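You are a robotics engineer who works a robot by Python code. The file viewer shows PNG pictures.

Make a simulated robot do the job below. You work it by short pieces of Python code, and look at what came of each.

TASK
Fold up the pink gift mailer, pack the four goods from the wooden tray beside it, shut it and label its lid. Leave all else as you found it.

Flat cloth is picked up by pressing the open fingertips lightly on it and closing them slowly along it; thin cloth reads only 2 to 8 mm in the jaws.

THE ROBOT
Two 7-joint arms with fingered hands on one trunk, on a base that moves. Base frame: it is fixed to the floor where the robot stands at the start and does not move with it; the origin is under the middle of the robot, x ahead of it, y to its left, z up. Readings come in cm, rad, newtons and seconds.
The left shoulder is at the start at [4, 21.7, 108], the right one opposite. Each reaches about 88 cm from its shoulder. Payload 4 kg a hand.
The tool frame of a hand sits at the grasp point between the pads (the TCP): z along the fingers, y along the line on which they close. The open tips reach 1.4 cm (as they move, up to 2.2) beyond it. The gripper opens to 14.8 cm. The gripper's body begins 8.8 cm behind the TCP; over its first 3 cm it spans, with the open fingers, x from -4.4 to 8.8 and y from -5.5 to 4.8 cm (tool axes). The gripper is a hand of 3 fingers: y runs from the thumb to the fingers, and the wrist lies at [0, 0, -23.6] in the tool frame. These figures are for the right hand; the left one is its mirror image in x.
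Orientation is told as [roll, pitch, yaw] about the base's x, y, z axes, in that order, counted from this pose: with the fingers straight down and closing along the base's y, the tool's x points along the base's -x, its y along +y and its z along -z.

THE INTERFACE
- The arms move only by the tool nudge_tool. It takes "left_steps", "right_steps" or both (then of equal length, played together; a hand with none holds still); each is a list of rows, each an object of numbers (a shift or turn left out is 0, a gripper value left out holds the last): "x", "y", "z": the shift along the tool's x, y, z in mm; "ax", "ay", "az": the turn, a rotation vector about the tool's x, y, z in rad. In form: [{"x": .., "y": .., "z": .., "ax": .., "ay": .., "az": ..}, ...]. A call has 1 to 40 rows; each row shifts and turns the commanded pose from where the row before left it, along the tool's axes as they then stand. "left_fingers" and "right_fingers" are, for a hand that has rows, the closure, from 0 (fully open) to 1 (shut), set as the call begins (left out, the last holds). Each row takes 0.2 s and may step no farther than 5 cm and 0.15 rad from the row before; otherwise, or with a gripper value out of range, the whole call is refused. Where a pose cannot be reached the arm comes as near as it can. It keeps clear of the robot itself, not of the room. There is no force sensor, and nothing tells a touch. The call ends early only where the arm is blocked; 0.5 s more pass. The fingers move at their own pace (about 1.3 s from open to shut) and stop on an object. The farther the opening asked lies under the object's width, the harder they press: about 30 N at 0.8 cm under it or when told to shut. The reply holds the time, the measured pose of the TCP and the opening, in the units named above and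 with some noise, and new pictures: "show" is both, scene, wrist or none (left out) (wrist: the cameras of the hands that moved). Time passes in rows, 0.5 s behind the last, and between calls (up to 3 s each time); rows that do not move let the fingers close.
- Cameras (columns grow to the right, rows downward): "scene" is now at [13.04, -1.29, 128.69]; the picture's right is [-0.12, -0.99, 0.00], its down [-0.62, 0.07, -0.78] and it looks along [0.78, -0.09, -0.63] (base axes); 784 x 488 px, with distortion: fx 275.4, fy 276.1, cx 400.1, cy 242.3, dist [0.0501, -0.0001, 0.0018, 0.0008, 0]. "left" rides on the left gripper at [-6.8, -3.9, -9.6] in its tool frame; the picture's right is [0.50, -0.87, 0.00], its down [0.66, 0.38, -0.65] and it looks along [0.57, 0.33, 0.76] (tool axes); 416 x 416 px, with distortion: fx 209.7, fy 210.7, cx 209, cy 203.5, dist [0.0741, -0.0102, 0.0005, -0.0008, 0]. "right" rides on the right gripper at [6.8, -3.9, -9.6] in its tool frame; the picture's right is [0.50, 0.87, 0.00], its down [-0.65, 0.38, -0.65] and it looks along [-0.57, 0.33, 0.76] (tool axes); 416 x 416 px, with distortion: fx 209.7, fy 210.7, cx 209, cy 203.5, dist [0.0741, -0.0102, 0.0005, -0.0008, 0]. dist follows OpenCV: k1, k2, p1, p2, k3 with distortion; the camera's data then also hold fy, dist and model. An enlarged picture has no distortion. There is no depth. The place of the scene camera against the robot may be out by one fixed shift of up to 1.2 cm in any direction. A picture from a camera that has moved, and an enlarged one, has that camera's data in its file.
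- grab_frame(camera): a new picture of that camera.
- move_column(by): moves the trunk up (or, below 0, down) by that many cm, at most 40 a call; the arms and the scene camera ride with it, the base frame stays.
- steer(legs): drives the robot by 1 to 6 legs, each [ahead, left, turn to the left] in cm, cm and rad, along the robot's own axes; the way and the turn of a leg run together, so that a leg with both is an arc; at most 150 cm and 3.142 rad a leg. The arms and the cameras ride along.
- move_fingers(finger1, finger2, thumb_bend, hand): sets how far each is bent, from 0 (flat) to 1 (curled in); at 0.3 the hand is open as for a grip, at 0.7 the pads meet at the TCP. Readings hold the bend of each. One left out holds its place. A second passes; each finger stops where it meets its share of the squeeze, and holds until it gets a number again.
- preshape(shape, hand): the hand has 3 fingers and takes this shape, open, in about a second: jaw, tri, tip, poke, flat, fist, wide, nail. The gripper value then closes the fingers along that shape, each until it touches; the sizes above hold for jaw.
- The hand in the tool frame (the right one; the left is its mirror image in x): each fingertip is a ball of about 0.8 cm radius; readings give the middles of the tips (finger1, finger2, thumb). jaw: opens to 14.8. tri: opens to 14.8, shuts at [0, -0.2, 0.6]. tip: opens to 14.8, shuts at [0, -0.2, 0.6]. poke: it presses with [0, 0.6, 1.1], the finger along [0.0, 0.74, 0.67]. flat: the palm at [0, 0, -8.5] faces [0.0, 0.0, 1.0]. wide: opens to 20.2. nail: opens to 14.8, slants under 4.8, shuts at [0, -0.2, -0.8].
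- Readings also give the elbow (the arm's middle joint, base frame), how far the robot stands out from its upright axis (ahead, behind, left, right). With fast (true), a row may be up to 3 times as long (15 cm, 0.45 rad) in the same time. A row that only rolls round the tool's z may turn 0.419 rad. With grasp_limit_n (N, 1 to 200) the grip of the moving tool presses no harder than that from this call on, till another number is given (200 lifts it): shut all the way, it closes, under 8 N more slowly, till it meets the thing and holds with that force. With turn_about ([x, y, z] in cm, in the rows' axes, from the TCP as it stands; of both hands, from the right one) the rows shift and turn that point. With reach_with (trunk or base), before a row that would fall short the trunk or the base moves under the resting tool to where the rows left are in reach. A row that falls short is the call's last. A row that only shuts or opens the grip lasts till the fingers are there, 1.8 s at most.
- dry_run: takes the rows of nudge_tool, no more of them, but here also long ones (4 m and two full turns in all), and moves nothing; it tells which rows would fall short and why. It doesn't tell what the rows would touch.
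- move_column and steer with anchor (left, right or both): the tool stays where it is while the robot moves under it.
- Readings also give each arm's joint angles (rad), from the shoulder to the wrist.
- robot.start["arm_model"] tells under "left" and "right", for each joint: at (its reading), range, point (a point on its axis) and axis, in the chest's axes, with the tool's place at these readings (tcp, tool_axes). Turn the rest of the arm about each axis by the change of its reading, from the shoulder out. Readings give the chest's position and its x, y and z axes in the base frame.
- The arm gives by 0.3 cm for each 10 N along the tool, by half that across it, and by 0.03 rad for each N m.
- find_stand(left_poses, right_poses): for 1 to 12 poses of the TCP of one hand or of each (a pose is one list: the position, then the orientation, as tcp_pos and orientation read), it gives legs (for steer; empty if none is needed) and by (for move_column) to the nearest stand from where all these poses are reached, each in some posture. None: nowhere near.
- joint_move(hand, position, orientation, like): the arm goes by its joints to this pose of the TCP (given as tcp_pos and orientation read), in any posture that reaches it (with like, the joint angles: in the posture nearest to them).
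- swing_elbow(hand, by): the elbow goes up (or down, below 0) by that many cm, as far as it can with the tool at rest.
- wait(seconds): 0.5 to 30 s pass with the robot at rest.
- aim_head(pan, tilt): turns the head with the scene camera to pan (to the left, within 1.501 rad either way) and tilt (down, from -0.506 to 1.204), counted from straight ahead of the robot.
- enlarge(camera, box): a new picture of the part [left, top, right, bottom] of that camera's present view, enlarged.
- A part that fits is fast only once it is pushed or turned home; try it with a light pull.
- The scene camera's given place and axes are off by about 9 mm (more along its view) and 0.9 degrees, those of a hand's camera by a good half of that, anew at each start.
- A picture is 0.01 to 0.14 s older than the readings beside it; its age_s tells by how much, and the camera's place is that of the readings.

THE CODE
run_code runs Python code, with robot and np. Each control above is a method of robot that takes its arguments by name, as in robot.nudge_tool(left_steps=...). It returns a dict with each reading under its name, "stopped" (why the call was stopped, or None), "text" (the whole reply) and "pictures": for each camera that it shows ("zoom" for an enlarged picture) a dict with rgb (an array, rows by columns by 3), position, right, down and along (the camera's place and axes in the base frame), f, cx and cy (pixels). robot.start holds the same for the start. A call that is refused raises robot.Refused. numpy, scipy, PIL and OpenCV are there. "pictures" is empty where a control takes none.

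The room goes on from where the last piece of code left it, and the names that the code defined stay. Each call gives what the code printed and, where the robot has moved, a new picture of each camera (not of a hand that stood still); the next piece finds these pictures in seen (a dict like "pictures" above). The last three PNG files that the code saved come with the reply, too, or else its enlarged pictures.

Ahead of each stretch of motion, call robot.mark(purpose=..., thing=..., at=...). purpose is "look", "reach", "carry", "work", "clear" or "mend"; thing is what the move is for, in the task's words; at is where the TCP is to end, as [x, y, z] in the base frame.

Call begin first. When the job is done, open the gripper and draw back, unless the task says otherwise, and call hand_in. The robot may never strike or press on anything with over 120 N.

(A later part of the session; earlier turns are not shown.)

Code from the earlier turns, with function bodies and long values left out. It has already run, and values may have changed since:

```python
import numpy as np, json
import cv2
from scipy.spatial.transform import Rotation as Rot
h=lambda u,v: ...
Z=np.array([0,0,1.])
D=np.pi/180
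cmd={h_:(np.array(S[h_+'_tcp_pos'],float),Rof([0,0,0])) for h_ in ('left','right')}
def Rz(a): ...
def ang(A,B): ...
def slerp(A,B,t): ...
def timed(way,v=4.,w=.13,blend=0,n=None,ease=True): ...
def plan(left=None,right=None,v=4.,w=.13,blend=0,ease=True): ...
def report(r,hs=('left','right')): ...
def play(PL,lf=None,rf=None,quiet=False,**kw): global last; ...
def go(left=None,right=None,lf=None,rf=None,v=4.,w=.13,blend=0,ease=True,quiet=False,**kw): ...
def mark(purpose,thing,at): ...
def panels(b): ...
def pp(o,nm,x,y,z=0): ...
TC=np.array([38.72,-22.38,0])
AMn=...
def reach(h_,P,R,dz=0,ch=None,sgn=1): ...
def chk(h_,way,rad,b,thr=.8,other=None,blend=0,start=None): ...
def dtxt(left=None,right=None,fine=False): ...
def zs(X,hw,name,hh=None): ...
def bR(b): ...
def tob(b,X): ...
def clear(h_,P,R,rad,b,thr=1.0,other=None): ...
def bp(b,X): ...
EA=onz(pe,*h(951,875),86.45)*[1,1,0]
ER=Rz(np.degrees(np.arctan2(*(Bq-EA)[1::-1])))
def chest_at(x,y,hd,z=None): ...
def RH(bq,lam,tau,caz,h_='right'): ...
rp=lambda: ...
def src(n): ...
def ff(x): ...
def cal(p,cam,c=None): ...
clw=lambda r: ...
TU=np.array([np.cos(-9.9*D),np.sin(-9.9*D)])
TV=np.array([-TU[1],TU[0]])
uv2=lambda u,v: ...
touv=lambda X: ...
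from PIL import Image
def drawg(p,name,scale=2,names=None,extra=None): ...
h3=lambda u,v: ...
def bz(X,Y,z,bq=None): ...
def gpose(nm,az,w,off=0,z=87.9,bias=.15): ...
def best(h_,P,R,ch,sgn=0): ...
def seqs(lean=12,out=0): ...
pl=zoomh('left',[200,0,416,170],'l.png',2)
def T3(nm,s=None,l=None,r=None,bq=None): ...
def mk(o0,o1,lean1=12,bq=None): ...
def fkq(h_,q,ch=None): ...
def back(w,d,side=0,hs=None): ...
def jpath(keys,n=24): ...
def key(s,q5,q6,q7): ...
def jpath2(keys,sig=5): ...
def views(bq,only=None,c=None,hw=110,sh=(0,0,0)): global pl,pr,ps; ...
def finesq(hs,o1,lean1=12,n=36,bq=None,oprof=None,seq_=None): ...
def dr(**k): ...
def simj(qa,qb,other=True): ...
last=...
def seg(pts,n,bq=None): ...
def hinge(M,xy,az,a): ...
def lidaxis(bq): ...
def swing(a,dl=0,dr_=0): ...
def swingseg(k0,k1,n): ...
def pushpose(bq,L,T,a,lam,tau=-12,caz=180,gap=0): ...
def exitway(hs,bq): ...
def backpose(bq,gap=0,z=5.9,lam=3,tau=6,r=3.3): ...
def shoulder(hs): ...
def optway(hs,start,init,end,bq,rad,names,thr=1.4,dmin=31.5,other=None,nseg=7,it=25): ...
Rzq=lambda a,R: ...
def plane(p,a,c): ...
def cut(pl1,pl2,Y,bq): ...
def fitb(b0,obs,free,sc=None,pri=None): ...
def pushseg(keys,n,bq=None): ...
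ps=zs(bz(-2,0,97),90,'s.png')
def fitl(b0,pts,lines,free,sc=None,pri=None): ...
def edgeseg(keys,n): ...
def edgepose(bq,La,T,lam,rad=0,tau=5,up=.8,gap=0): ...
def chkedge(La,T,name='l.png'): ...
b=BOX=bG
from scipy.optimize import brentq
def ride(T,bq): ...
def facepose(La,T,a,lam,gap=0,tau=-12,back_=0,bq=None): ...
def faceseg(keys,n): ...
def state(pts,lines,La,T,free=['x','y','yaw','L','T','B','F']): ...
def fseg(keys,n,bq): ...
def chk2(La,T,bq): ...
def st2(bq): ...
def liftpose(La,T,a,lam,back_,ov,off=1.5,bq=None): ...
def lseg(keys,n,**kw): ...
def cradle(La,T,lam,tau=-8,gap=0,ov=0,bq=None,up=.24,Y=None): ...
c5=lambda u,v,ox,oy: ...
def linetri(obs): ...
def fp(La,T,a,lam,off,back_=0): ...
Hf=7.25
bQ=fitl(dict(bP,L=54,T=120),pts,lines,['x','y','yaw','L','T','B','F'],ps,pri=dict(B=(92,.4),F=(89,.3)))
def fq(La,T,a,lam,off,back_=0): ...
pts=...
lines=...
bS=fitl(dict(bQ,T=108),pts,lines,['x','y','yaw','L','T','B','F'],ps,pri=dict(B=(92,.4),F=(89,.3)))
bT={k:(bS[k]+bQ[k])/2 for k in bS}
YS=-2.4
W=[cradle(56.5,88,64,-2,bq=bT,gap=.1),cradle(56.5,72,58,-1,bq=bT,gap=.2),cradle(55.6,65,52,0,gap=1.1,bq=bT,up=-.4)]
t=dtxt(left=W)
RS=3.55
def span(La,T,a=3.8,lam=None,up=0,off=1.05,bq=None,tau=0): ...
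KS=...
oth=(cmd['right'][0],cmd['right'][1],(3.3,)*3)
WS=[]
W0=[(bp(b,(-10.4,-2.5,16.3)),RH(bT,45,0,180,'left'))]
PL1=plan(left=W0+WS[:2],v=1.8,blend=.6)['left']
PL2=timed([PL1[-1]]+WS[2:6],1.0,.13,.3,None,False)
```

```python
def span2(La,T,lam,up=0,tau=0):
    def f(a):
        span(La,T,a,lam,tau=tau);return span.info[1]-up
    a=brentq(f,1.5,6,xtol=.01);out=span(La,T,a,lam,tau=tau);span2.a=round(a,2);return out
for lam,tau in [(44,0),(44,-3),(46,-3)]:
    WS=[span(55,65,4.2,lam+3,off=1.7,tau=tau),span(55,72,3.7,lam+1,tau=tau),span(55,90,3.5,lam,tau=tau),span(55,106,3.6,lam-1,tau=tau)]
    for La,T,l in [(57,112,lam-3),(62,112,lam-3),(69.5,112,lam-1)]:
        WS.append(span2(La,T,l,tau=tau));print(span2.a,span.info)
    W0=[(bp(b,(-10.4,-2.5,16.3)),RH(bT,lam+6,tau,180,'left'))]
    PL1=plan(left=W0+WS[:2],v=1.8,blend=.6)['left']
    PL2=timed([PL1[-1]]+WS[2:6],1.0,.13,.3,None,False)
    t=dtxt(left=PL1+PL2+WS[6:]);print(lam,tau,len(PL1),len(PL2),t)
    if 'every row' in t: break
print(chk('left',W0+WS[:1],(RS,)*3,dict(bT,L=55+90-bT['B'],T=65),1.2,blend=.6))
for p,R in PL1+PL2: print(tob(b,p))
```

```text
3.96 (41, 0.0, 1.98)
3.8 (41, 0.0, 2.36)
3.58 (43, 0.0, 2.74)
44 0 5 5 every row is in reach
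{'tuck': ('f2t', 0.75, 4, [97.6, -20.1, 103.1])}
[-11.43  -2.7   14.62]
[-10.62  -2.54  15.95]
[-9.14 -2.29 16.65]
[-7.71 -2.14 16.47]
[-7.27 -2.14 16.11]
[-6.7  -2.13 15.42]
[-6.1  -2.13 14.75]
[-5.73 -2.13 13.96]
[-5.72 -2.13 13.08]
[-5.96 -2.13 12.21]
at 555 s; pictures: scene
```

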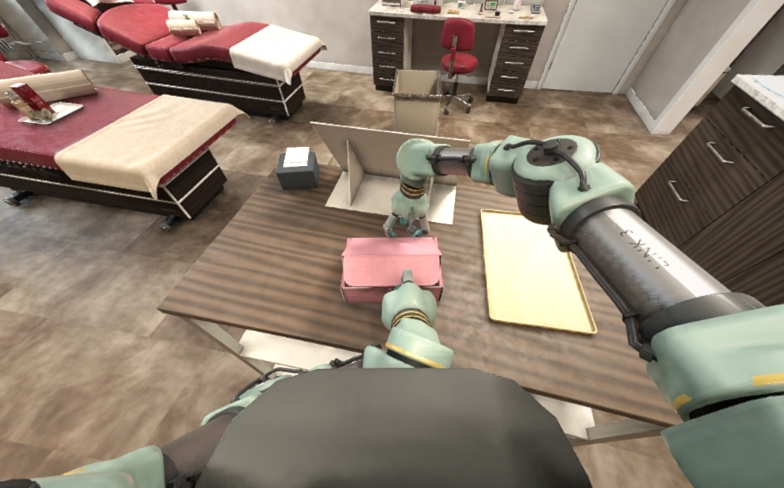

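```python
mark('work','lid and tuck flap of the mailer',PL2[-1][0])
r=play({'left':PL1+PL2},lf=clw(RS))
report(r,['right']);print(last['left_fingertips'])
chk2(62,112,bT)
```

```text
left tcp [ 97.57 -17.85  98.53] err [ 0.061 -0.042  0.094] rot [ 0.    -0.004 -0.005] gap 5.53 bend [0.55, 0.55, 0.54]
   tips [[100.72, -18.66, 96.95], [97.46, -14.78, 100.33], [94.55, -18.93, 96.92]] q [0.398, -0.04, -0.892, 2.103, 0.67, -2.47, 0.682]
right tcp [97.72 -1.3  92.8 ] err [-0.023 -0.086  0.089] rot [-0.001 -0.003  0.002] gap 4.97 bend [0.56, 0.56, 0.57]
   tips [[94.81, -3.04, 92.42], [97.5, 2.09, 92.28], [100.55, -2.76, 91.87]] q [1.475, 0.047, -2.026, 0.853, 2.196, -1.241, 0.044]
[[-3.07, 1.81, 0.58], [3.02, 1.77, 0.66], [0.0, -3.54, 0.58]]
at 558 s; pictures: scene, left, l.png, r.png, s.png
```

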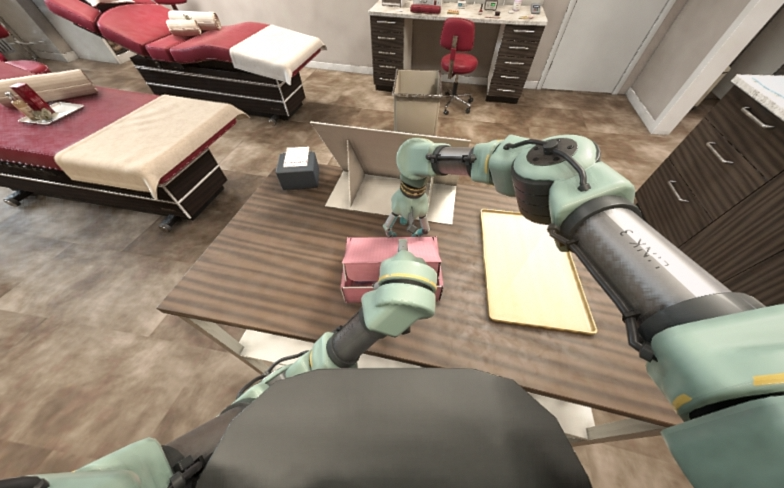

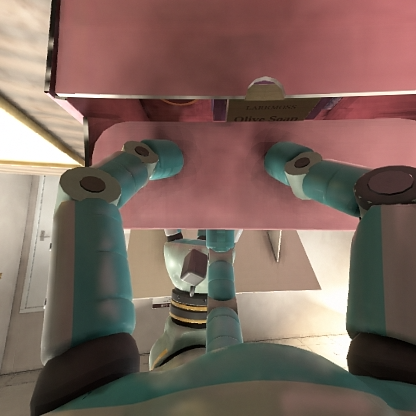

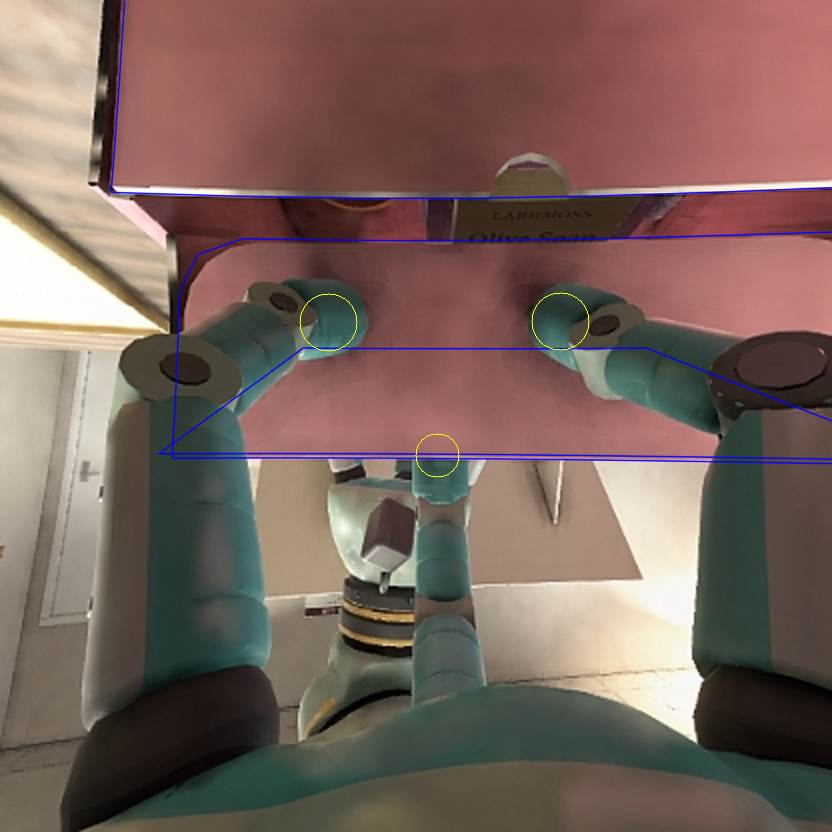

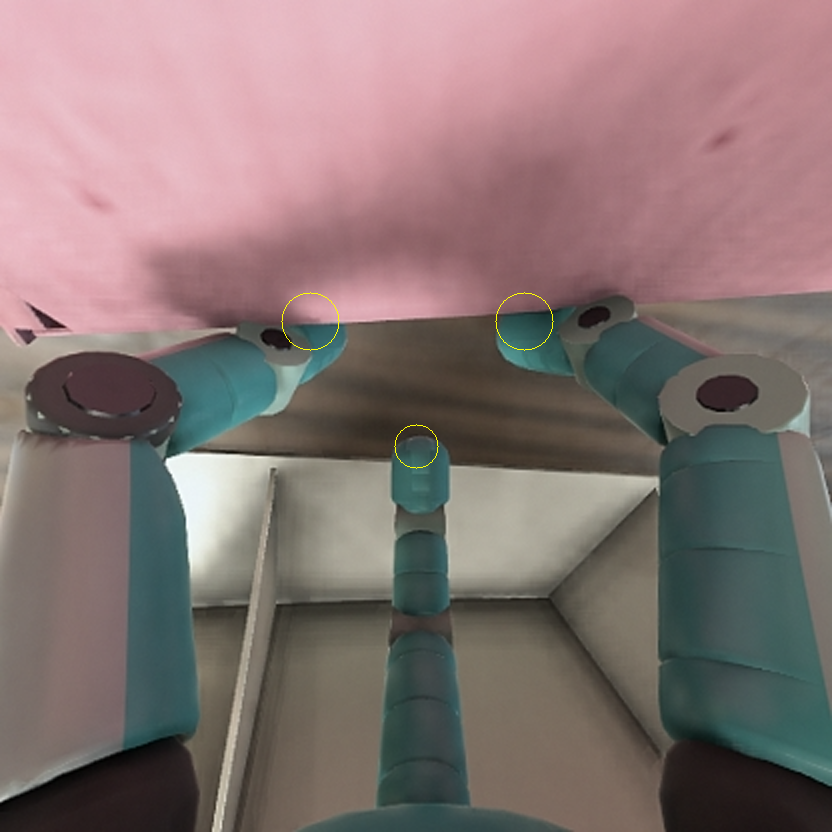

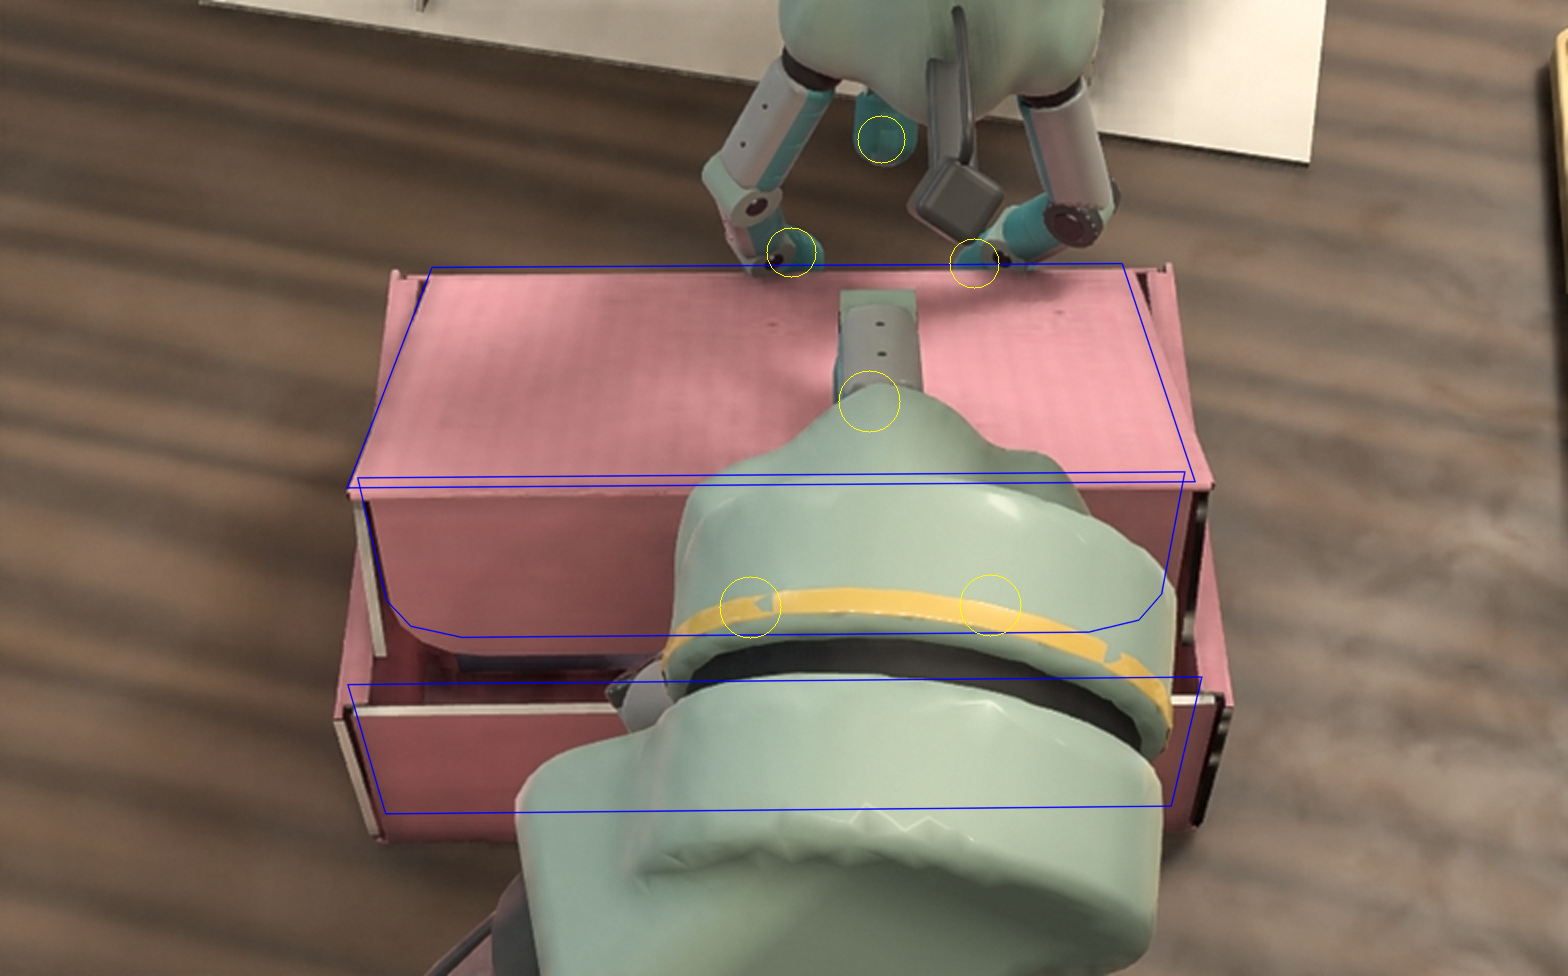

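```python
def upose(La,u,lam,off=1.05,tau=0,bq=None):
    bq=bq or bT;o=panels(dict(bq,L=La+90-bq['B']));U=pp(o,'lid',14.88-u,YS,-off);R=RH(bq,lam,tau,180,'left');upv=bR(bq)@[np.cos(lam*D),0,np.sin(lam*D)]
    return (U-upv*RS-R[:,2]*.6,R)
K6=[(69.5,2.74,43,112),(73.5,2.5,35,104),(80,2.1,32,98),(86,1.9,32,94),(90,1.9,32,90)]
W=[upose(*k[:3]) for k in K6]
for k,(P,R) in zip(K6,W): print(k,tob(b,P),clear('left',P,R,(RS,)*3,dict(bT,L=k[0]+90-bT['B'],T=k[3],F=88),1.5,other=oth))
print(chk('left',W,(RS,)*3,dict(bT,L=10,T=0,F=88),1.5,blend=.4))
PL=plan(left=W,v=1.2,blend=.4)['left'];print(len(PL),dtxt(left=PL))
```

```text
(69.5, 2.74, 43, 112) [-6.34 -2.13 10.54] {'F': ('f2t', 0.71), 'lid': ('f1t', 0.1), 'tuck': ('f0t', 0.1)}
(73.5, 2.5, 35, 104) [-7.15 -2.14 10.26] {'F': ('f2t', 0.75), 'lid': ('f1t', 0.1), 'tuck': ('f0t', 0.59)}
(80, 2.1, 32, 98) [-8.06 -2.14  9.17] {'F': ('f0t', 0.88), 'lid': ('f1t', 0.1), 'tuck': ('f0t', 1.24)}
(86, 1.9, 32, 94) [-8.53 -2.14  7.87] {'F': ('f0t', 1.32), 'lid': ('f1t', 0.1), 'tuck': ('f1t', 1.22)}
(90, 1.9, 32, 90) [-8.64 -2.15  6.96] {'F': ('f0t', 1.46), 'lid': ('f1t', 0.1), 'tuck': ('f1t', 1.22)}
{'F': ('f2t', 0.65, 2, [97.5, -18.6, 96.6])}
8 every row is in reach
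at 558 s; pictures: scene
```

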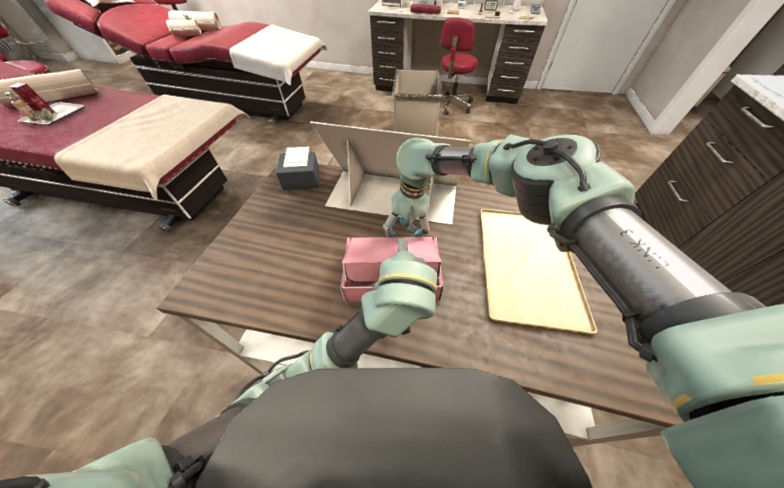

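```python
K6=[(69.5,2.74,43,112),(73.5,2.7,33,104),(80,2.55,27,98),(86,2.5,27,94),(90,2.5,27,90)]
W=[upose(*k[:3]) for k in K6]
print(chk('left',W,(RS,)*3,dict(bT,L=10,T=0,F=88),1.5,blend=.4))
PL=plan(left=W,v=1.2,blend=.4)['left'];t=dtxt(left=PL);print(len(PL),t)
if 'every row' in t:
    mark('work','lid of the mailer',PL[-1][0])
    r=play({'left':PL})
    report(r,['right']);print(last['left_fingertips'])
    chk2(90,90,bT)
```

```text
{'F': ('f2t', 0.68, 2, [97.5, -18.5, 96.7])}
7 every row is in reach
left tcp [ 97.6  -19.93  93.42] err [-0.013  0.056 -0.059] rot [ 0.006 -0.001  0.001] gap 5.63 bend [0.55, 0.54, 0.54]
   tips [[100.76, -21.07, 92.1], [97.5, -16.31, 94.56], [94.6, -21.38, 92.09]] q [0.344, -0.093, -0.78, 1.998, 0.859, -2.571, 0.707]
right tcp [97.7  -1.31 92.73] err [-0.043 -0.096  0.019] rot [-0.001 -0.     0.002] gap 5.07 bend [0.56, 0.56, 0.56]
   tips [[94.79, -3.05, 92.36], [97.48, 2.07, 92.21], [100.53, -2.77, 91.8]] q [1.475, 0.047, -2.026, 0.857, 2.194, -1.237, 0.045]
[[-3.07, 1.81, 0.58], [3.2, 1.94, 0.65], [0.0, -3.54, 0.58]]
at 560 s; pictures: scene, left, l.png, r.png, s.png
```

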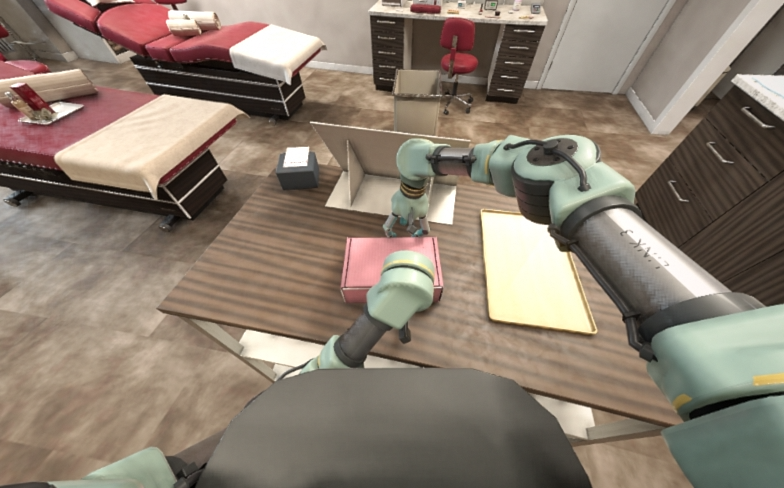

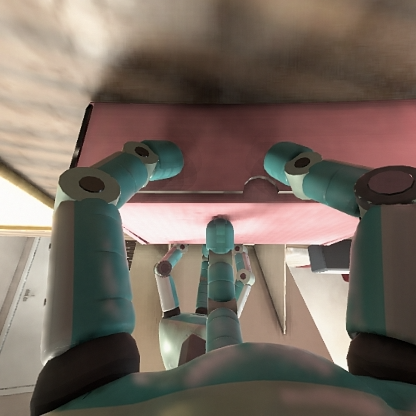

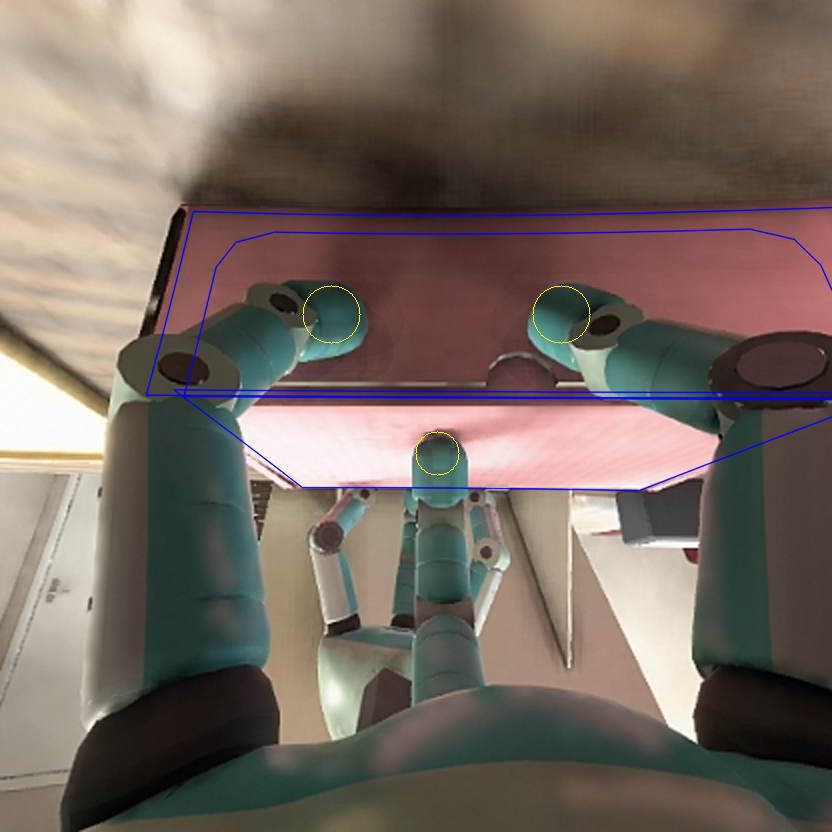

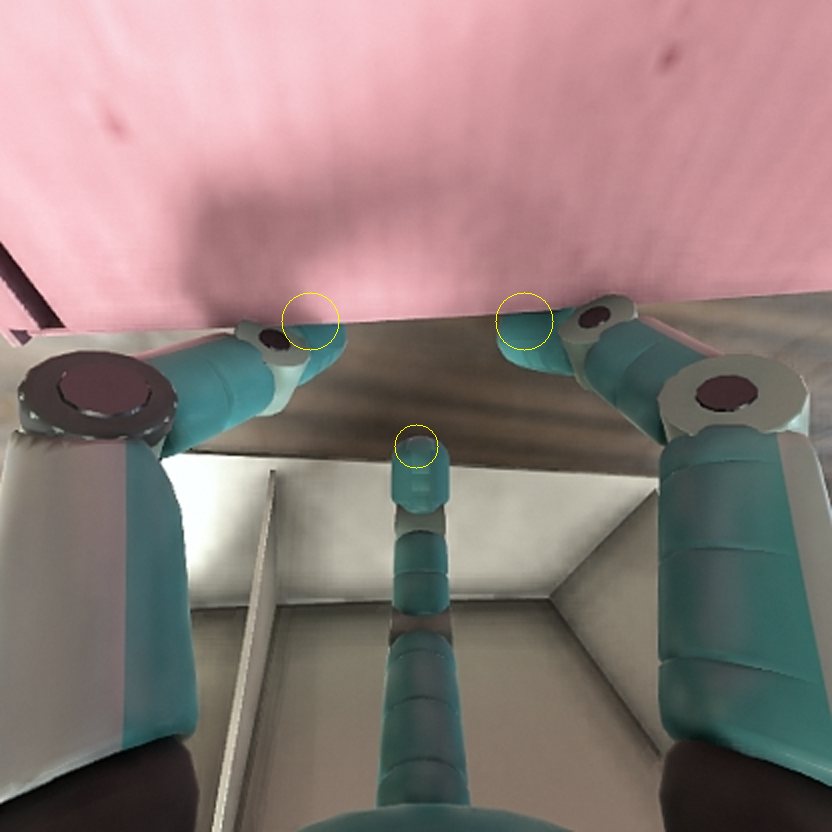

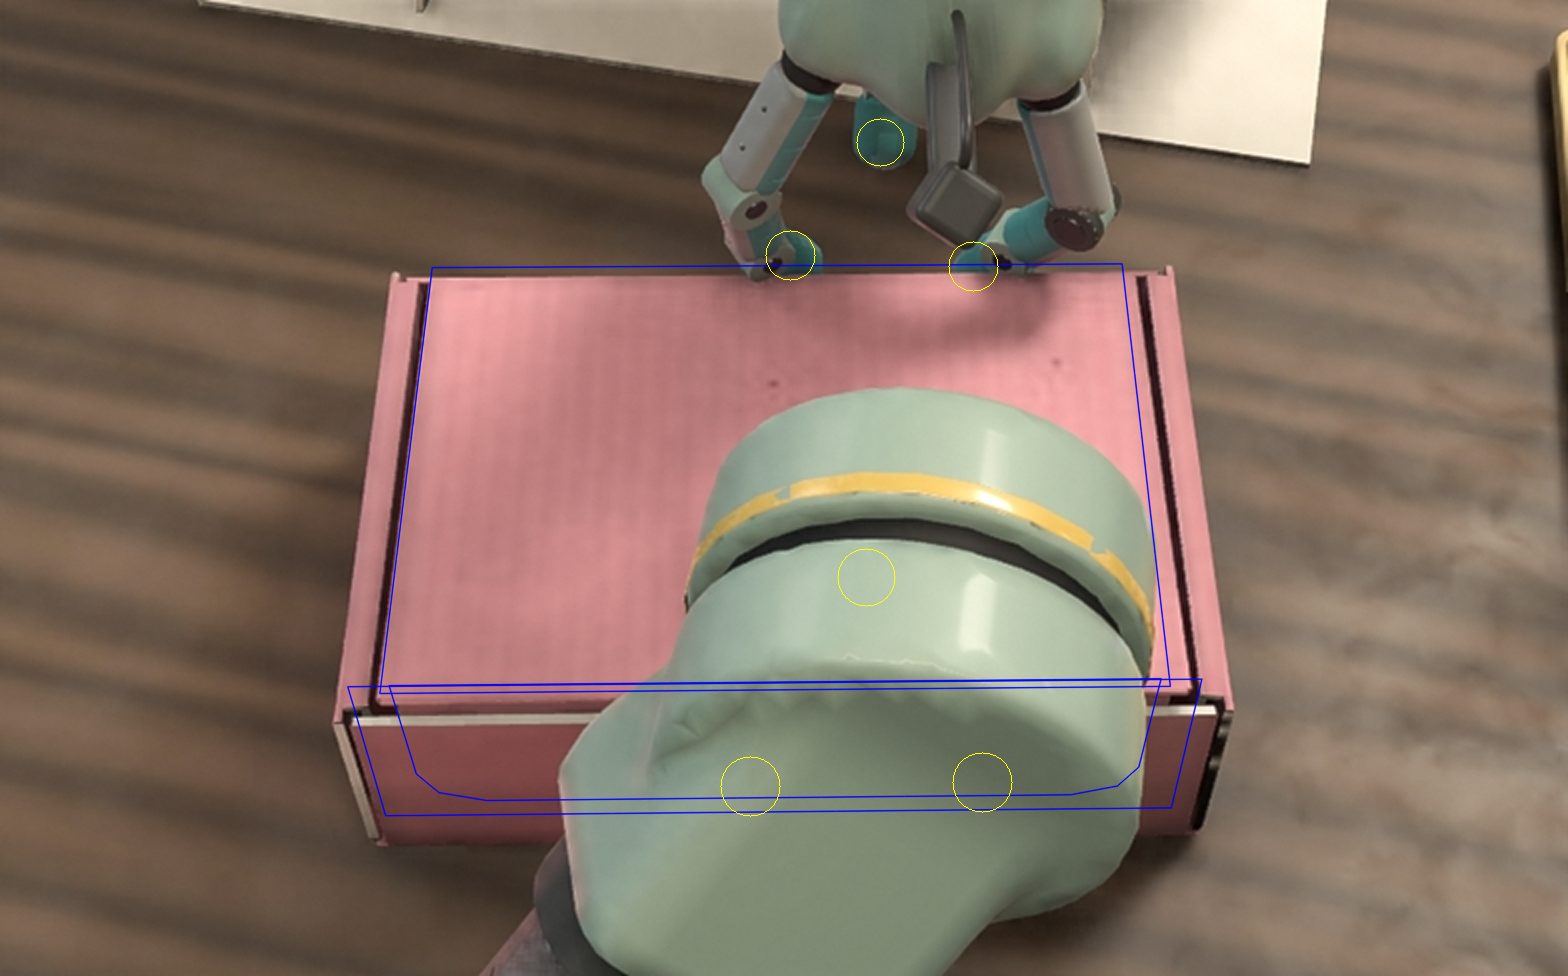

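```python
pz=zs(np.array([59,29,93]),34,'d.png')
p0=robot.start['pictures']['scene'];Image.fromarray(p0['rgb']).save('start.png')
print(TC,TU,TV,touv(np.array([95,-11.6,0])),touv(np.array([59,30,0])),touv(np.array([98.26,-63.75,0])),EA,ER)
import glob,os,time
print(sorted([(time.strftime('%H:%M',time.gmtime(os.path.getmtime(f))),f) for f in glob.glob('*.png')]),os.getcwd(),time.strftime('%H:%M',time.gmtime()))
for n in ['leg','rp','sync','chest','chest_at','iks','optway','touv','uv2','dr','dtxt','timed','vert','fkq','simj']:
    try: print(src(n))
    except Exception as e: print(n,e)
```

```text
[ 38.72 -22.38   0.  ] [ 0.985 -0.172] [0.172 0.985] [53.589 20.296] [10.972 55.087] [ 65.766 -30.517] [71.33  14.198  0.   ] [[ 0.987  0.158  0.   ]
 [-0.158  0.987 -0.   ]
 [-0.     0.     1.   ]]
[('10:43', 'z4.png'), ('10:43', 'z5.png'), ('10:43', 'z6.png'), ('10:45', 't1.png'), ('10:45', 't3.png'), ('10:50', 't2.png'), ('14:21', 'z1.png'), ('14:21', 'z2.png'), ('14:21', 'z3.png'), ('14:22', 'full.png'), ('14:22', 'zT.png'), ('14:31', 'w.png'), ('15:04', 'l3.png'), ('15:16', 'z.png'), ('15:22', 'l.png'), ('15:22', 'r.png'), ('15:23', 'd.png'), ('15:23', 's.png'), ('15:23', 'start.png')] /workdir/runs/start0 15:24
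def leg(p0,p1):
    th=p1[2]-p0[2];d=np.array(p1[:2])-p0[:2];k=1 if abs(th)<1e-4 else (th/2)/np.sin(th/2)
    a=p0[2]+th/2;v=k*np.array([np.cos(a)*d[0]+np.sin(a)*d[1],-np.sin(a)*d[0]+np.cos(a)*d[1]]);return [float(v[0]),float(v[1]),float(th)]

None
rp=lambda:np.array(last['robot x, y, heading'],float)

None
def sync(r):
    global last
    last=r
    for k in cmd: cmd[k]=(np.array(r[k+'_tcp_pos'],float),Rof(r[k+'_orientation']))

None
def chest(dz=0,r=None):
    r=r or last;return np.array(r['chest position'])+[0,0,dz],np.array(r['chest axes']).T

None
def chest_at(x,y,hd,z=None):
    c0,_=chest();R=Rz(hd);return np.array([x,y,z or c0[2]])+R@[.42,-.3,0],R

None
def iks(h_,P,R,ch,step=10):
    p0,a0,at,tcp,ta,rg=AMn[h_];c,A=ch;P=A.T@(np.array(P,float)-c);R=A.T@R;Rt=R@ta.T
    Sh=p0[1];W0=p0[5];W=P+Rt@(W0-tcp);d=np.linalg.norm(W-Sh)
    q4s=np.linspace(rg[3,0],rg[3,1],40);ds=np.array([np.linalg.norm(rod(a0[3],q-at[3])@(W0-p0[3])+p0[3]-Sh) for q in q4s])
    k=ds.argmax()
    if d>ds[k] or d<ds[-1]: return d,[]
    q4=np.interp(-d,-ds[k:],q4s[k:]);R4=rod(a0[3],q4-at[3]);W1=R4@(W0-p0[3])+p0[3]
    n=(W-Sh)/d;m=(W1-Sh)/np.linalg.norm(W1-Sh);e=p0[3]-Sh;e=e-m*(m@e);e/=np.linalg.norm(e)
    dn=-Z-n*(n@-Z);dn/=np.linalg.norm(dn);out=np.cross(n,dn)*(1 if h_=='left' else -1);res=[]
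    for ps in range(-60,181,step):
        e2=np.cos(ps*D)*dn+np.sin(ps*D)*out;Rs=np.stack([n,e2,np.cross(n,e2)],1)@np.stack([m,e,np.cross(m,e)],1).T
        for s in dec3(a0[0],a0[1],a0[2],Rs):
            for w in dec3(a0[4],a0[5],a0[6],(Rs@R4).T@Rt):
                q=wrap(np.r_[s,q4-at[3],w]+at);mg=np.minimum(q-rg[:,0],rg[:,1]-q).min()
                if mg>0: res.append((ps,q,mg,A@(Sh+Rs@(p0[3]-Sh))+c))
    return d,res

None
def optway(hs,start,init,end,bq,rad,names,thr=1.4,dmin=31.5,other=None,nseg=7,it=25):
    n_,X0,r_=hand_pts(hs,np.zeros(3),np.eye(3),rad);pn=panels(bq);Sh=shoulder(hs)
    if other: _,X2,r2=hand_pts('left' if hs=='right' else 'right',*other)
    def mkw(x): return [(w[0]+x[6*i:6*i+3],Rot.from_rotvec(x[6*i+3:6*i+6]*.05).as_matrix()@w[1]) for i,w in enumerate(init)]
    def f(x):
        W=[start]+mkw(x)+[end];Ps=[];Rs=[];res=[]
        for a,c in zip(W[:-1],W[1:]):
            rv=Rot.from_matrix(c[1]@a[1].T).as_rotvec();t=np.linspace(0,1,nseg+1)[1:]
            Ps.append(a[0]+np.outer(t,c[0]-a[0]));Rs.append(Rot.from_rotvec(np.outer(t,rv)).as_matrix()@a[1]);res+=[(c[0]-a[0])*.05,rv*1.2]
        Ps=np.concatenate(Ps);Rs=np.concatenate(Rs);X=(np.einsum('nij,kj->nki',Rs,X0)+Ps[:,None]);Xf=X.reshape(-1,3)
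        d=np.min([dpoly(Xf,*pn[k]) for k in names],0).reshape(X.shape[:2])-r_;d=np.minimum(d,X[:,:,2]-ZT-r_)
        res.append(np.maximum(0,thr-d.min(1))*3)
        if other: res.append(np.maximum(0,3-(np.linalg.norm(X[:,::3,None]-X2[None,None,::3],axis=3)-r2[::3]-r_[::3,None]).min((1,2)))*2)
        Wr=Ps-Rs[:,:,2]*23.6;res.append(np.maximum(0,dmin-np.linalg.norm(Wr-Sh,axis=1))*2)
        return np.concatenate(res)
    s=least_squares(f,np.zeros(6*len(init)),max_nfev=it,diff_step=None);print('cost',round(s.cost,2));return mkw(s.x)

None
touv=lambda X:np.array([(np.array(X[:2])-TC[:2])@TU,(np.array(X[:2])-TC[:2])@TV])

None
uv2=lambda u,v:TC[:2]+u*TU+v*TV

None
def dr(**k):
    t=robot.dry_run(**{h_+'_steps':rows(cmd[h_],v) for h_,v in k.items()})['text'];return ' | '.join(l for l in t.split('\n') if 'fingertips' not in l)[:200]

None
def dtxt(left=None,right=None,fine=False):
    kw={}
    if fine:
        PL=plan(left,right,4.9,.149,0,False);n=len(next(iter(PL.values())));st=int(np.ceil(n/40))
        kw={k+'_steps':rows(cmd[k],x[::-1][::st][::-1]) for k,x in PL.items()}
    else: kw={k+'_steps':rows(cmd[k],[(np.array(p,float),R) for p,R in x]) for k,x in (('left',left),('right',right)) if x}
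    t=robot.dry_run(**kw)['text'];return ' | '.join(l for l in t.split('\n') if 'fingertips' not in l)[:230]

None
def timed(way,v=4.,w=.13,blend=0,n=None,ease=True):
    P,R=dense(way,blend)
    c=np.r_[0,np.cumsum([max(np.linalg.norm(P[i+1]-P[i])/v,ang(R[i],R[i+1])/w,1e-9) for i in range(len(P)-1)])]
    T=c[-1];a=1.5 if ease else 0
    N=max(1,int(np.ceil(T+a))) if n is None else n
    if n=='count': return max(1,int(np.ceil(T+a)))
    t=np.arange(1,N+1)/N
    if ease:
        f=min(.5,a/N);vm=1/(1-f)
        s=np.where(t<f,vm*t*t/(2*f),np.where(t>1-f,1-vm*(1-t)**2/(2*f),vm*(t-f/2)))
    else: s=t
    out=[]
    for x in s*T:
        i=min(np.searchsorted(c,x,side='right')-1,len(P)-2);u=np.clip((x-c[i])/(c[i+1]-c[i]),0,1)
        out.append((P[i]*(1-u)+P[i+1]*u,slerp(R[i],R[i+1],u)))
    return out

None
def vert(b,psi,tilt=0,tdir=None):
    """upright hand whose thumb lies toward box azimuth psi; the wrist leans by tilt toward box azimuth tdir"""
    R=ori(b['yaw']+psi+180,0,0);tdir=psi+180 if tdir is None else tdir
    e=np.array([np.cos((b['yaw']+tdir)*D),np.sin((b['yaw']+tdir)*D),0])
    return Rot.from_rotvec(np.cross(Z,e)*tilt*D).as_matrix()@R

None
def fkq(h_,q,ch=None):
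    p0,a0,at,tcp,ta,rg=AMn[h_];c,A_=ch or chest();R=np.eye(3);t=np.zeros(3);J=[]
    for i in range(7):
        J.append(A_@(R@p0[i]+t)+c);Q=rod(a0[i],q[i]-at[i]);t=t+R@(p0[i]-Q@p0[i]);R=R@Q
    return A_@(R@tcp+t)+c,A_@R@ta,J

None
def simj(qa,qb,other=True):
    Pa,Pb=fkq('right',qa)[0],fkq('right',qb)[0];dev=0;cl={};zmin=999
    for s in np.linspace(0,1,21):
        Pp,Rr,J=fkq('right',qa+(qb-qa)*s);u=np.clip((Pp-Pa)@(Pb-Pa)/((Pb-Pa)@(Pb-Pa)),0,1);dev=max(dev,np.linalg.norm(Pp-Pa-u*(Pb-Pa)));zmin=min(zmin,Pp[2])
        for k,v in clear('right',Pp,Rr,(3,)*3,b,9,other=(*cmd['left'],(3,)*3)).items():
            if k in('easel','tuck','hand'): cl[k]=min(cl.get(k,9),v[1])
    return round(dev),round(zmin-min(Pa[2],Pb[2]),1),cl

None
at 560 s; pictures: d.png, start.png
```

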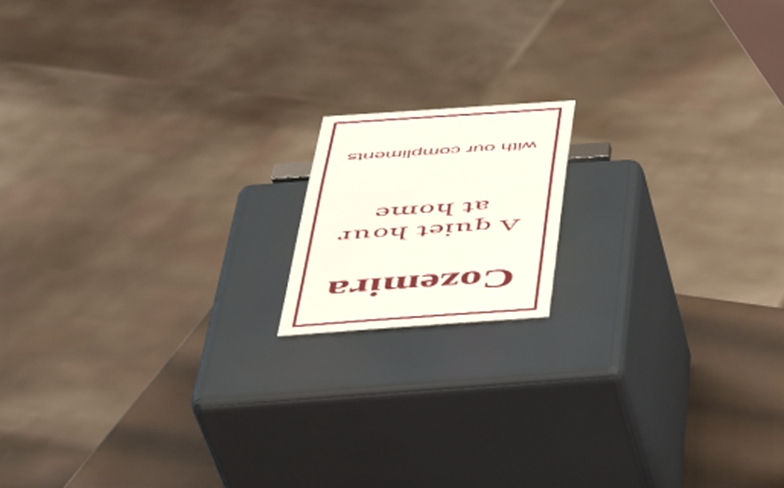

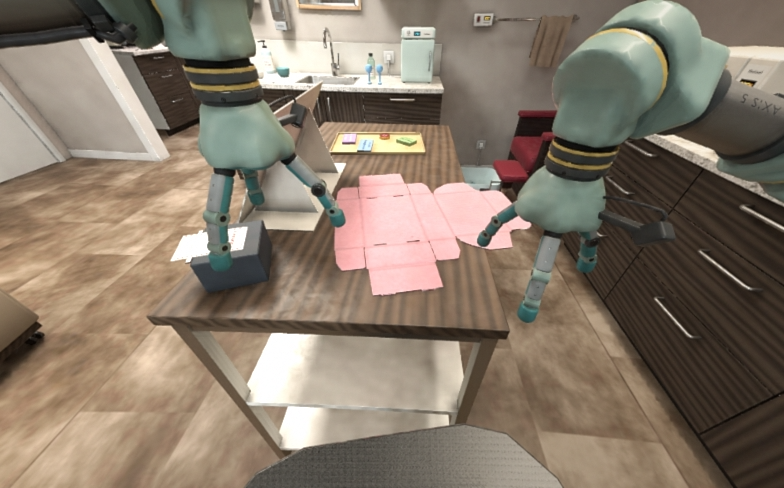

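```python
def pinchR(az,pitch=0,roll=0):
    z=np.array([np.cos(az*D)*np.cos(pitch*D),np.sin(az*D)*np.cos(pitch*D),-np.sin(pitch*D)]);x=np.cross(-Z,z);x/=np.linalg.norm(x);y=np.cross(z,x)
    return np.stack([x,y,z],1)@Rz(roll)
LE=np.array([58.13,35.41,94.7]);LAZ=-79.9
Rg=pinchR(LAZ);Pg=LE+Rg[:,2]*.5-Z*.27;Pp=Pg-Rg[:,2]*6
print(AMn['left'][5].round(2).tolist())
for v in (20,30,40):
  for hd in (-10,10,30):
    for zt in (131.5,118):
        xy=uv2(-31,v);ch=chest_at(xy[0],xy[1],hd,zt)
        print(v,hd,zt,xy.round(0),reach('left',Pp,Rg,ch=ch,sgn=-1),'|',reach('left',Pg,Rg,ch=ch,sgn=-1)[:34])
```

```text
[[-1.15, 2.97], [-0.4, 2.57], [-2.57, 2.57], [0.03, 2.51], [-2.86, 2.86], [-2.86, 2.86], [-3.0, 3.0]]
20 -10 131.5 [12.  3.] d=65 none | d=62 sw [90, 170] best 140 mg 0.74
20 -10 118 [12.  3.] d=58 sw [90, 140] best 130 mg 0.66 q [1.02, 1.39, -1.82, 1.1, -2.21, -1.96, 1.47] | d=55 sw [100, 140] best 130 mg 0.4
20 10 131.5 [12.  3.] d=68 none | d=66 none
20 10 118 [12.  3.] d=62 sw [80, 140] best 120 mg 0.63 q [1.24, 0.86, -1.93, 0.78, -2.2, -2.07, 1.69] | d=59 sw [10, 140] best 120 mg 0.54
20 30 131.5 [12.  3.] d=74 none | d=71 none
20 30 118 [12.  3.] d=68 none | d=65 none
30 -10 131.5 [13. 13.] d=58 sw [20, 160] best 140 mg 0.67 q [0.77, 1.14, -1.85, 1.1, -2.19, -1.74, 1.05] | d=56 sw [0, 160] best 140 mg 0.54 
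30 -10 118 [13. 13.] d=51 sw [30, 130] best 130 mg 0.35 q [1.38, 1.43, -2.22, 1.55, -2.35, -1.48, 1.11] | d=48 sw [10, 130] best 120 mg 0.35
30 10 131.5 [13. 13.] d=62 sw [0, 150] best 130 mg 0.51 q [1.03, 0.67, -2.06, 0.78, -2.18, -1.85, 1.29] | d=60 sw [-10, 150] best 120 mg 0.4
30 10 118 [13. 13.] d=55 sw [10, 140] best 120 mg 0.45 q [1.35, 0.94, -2.06, 1.31, -2.41, -1.51, 1.3] | d=53 sw [0, 140] best 120 mg 0.45 
30 30 131.5 [13. 13.] d=67 none | d=66 none
30 30 118 [13. 13.] d=61 sw [-10, 140] best 120 mg 0.45 q [1.36, 0.38, -2.11, 0.86, -2.25, -1.79, 1.53] | d=59 sw [-10, 140] best 120 mg 0.4
40 -10 131.5 [15. 22.] d=52 sw [0, 150] best 130 mg 0.49 q [0.72, 1.13, -1.74, 1.45, -2.37, -1.29, 0.78] | d=51 sw [-10, 150] best 130 mg 0.6
40 -10 118 [15. 22.] d=44 sw [10, 130] best 120 mg 0.34 q [0.96, 1.4, -1.72, 1.85, -2.52, -1.04, 0.92] | d=42 sw [0, 130] best 120 mg 0.48 
40 10 131.5 [15. 22.] d=57 sw [-10, 140] best 120 mg 0.44 q [1.03, 0.71, -1.98, 1.2, -2.42, -1.35, 0.99] | d=56 sw [-20, 140] best 10 mg 0.51
40 10 118 [15. 22.] d=49 sw [0, 130] best 120 mg 0.41 q [1.41, 0.89, -2.16, 1.63, -2.4, -1.12, 0.98] | d=48 sw [-10, 130] best 20 mg 0.48
40 30 131.5 [15. 22.] d=62 sw [-30, 140] best 120 mg 0.41 q [1.1, 0.2, -2.16, 0.73, -2.28, -1.66, 1.27] | d=61 sw [-40, 140] best 110 mg 0.4
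40 30 118 [15. 22.] d=55 sw [-10, 140] best 120 mg 0.39 q [1.43, 0.38, -2.18, 1.29, -2.32, -1.33, 1.19] | d=54 sw [-20, 140] best 20 mg 0.45
at 560 s; pictures: none, as the robot has not moved
```

```python
def xfer(pose,st_from,st_to):
    """pose seen from stand st_from (x,y,rad), as it stands when the base is at st_to"""
    A=Rz((st_to[2]-st_from[2])/D);P=A@(pose[0]-[st_from[0],st_from[1],0])+[st_to[0],st_to[1],0];return (P,A@pose[1])
for v,hd in [(34,0),(38,5),(34,-5)]:
    xy=uv2(-31,v);SF=np.array([xy[0],xy[1],hd*D]);now=rp()
    carry=(Pg-Rg[:,2]*7+np.array([-3,0,11]),pinchR(LAZ+8,22))
    seq=[carry,(Pp,Rg),(Pg,Rg),(Pg-Rg[:,2]*4+Z*5,pinchR(LAZ,8))]
    seqn=[xfer(p,SF,now) for p in seq]
    up1=(cmd['left'][0]+np.array([0,-2.5,6]),cmd['left'][1])
    WL=[up1,seqn[0]]
    print(v,hd,xy.round(1),seqn[0][0].round(1),round(ang(up1[1],seqn[0][1])/D),dtxt(left=WL+seqn[1:],fine=True))
    print('   ',chk('left',WL,(RS,)*3,dict(bT,L=90+90-bT['B'],T=90),3,blend=3))
print(Rot.from_matrix(up1[1].T@seqn[0][1]).as_rotvec()/D)
```

```text
34 0 [14.  16.4] [ 71.4 -24.8 105.4] 176 left hand would fall short: row 9, 10, 11, 12, 13, 14, 15, 16, 17, 18, 19, 20, 21, 25 (row 9: joint 4 at its end (1 is at the shoulder); short by 1.4 cm and 0.14 rad; another posture of the arm reaches the last pose; with reach_wi
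    {'F': ('f0t', 1.67, 0, [97.6, -20.4, 94.4]), 'lid': ('f1t', 1.01, 0, [97.6, -20.4, 94.4]), 'tuck': ('f0t', 1.67, 0, [97.6, -20.4, 94.4])}
38 5 [14.7 20.4] [ 78.8 -23.5 105.4] 180 every row is in reach
    {'F': ('f0t', 1.67, 0, [97.6, -20.4, 94.4]), 'lid': ('f1t', 1.01, 0, [97.6, -20.4, 94.4]), 'tuck': ('f0t', 1.67, 0, [97.6, -20.4, 94.4])}
34 -5 [14.  16.4] [ 68.1 -27.3 105.4] 173 left hand would fall short: row 8, 9, 10, 11, 12, 13, 14, 15, 16, 17, 18, 19, 20, 21 (row 8: joint 4 at its end (1 is at the shoulder); short by 1.6 cm and 0.157 rad; another posture of the arm reaches the last pose; with reach_wi
    {'F': ('f0t', 1.67, 0, [97.6, -20.4, 94.4]), 'lid': ('f1t', 1.01, 0, [97.6, -20.4, 94.4]), 'tuck': ('f0t', 1.67, 0, [97.6, -20.4, 94.4])}
[-36.123  79.022 149.117]
at 560 s; pictures: scene
```

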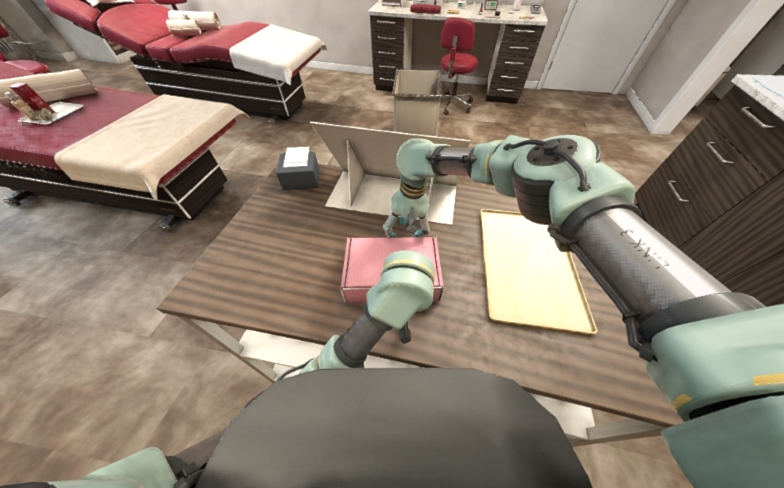

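```python
Rg=pinchR(LAZ,0,180);Pg=LE+Rg[:,2]*.4+Z*.27;Pp=Pg-Rg[:,2]*6
for v,hd in [(28,0),(32,0),(36,0),(32,-8),(38,5)]:
    xy=uv2(-31,v);SF=np.array([xy[0],xy[1],hd*D]);now=rp()
    carry=(Pg-Rg[:,2]*6+np.array([-3,0,11]),pinchR(LAZ+10,22,180))
    seq=[carry,(Pp,Rg),(Pg,Rg),(Pg-Rg[:,2]*4+Z*5,pinchR(LAZ,8,180))]
    seqn=[xfer(p,SF,now) for p in seq]
    up1=(cmd['left'][0]+np.array([-.5,-1,6]),cmd['left'][1])
    mid=((up1[0]+seqn[0][0])/2+np.array([2,4,1]),slerp(up1[1],seqn[0][1],.5))
    WL=[up1,mid,seqn[0]]
    print(v,hd,xy.round(1),seqn[0][0].round(1),round(ang(up1[1],seqn[0][1])/D),dtxt(left=WL+seqn[1:],fine=True))
    print('   ',[reach('left',*p,sgn=-1)[:30] for p in [up1,mid]+seqn])
```

```text
28 0 [13.  10.5] [ 66.3 -23.8 106. ] 62 every row is in reach
    ['d=38 sw [-10, 150] best 70 mg ', 'd=33 sw [0, 140] best 10 mg 0.', 'd=44 sw [10, 180] best 40 mg 0', 'd=60 sw [10, 160] best 130 mg ', 'd=58 sw [0, 150] best 130 mg 0', 'd=55 sw [10, 140] best 130 mg ']
32 0 [13.7 14.5] [ 70.3 -24.3 106. ] 62 every row is in reach
    ['d=38 sw [-10, 150] best 70 mg ', 'd=33 sw [0, 130] best 10 mg 0.', 'd=42 sw [10, 180] best 50 mg 0', 'd=58 sw [0, 150] best 130 mg 0', 'd=56 sw [-10, 150] best 130 mg', 'd=52 sw [0, 140] best 130 mg 0']
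36 0 [14.4 18.4] [ 74.2 -24.9 106. ] 62 every row is in reach
    ['d=38 sw [-10, 150] best 70 mg ', 'd=32 sw [0, 130] best 10 mg 0.', 'd=39 sw [0, 180] best 20 mg 0.', 'd=56 sw [0, 150] best 130 mg 0', 'd=54 sw [-10, 150] best 130 mg', 'd=50 sw [0, 140] best 20 mg 0.']
32 -8 [13.7 14.5] [ 65.1 -28.6 106. ] 59 every row is in reach
    ['d=38 sw [-10, 150] best 70 mg ', 'd=30 sw [0, 140] best 10 mg 0.', 'd=40 sw [10, 180] best 50 mg 0', 'd=56 sw [10, 160] best 140 mg ', 'd=54 sw [0, 150] best 130 mg 0', 'd=50 sw [10, 140] best 130 mg ']
38 5 [14.7 20.4] [ 79.7 -23.4 106. ] 64 every row is in reach
    ['d=38 sw [-10, 150] best 70 mg ', 'd=34 sw [0, 130] best 10 mg 0.', 'd=39 sw [0, 160] best 10 mg 0.', 'd=56 sw [-10, 150] best 130 mg', 'd=54 sw [-20, 140] best 120 mg', 'd=50 sw [-10, 140] best 20 mg ']
at 560 s; pictures: scene
```

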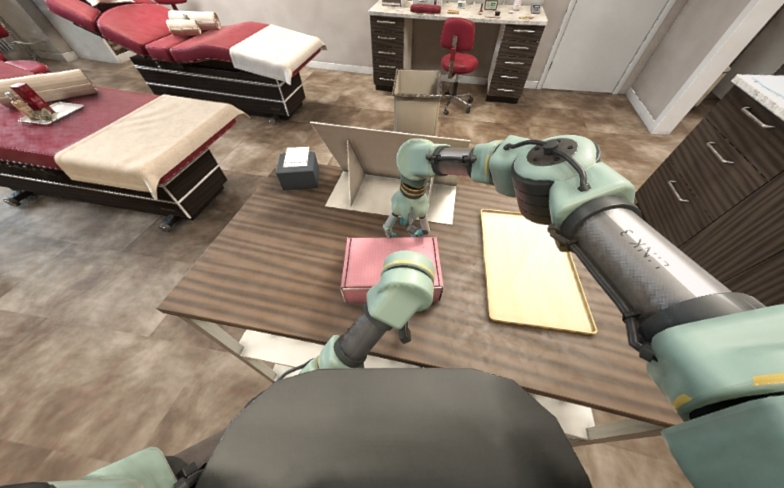

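```python
Pdn=(cmd['left'][0]+np.array([0,0,-.6]),cmd['left'][1])
mark('work','lid of the mailer',Pdn[0])
r=play({'left':[(cmd['left'][0]+np.array([0,0,-.3]),cmd['left'][1]),Pdn]})
pl_press=cal(robot.grab_frame(camera='left')['pictures']['left'],'left')
up1=(Pdn[0]+np.array([-1.0,-.5,6]),slerp(Pdn[1],xfer((Pg,pinchR(LAZ+10,22,180)),np.array([13.7,14.5,0]),rp())[1],.08))
Pr,Rr=cmd['right']
WR=[(Pr+np.array([0,.9,2.2]),Rr),(Pr+np.array([1.5,.3,6.5]),Rr)]
t=dtxt(left=[up1],right=WR[1:]);print(t)
mark('clear','lid of the mailer',up1[0])
r=go(left=[up1],right=WR,v=2.5,blend=1)
chk2(90,90,bT)
Image.fromarray(cv2.resize(pl_press['rgb'],None,fx=2,fy=2,interpolation=cv2.INTER_CUBIC)).save('r.png')
```

```text
left tcp [ 97.54 -19.89  92.93] err [-0.073  0.096  0.051] rot [ 0.008 -0.003  0.001] gap 5.58 bend [0.55, 0.56, 0.54]
   tips [[100.71, -21.03, 91.62], [97.3, -16.53, 94.0], [94.55, -21.34, 91.59]] q [0.346, -0.075, -0.798, 1.99, 0.846, -2.534, 0.705]
every row is in reach
left tcp [ 96.58 -20.41  98.97] err [-0.033  0.076  0.091] rot [-0.002  0.     0.001] gap 5.65 bend [0.55, 0.55, 0.54]
   tips [[99.8, -21.65, 97.9], [96.47, -16.97, 100.02], [93.65, -21.77, 97.4]] q [1.124, 0.276, -1.515, 2.164, 1.464, -2.218, 1.485]
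right tcp [99.26 -1.03 99.27] err [ 0.017 -0.116  0.059] rot [ 0.    -0.001  0.002] gap 4.97 bend [0.56, 0.56, 0.57]
   tips [[96.38, -2.72, 98.9], [99.04, 2.36, 98.75], [102.09, -2.49, 98.34]] q [1.6, 0.131, -2.0, 1.002, 2.239, -1.321, 0.119]
at 564 s; pictures: scene, right, left, l.png, s.png, r.png
```

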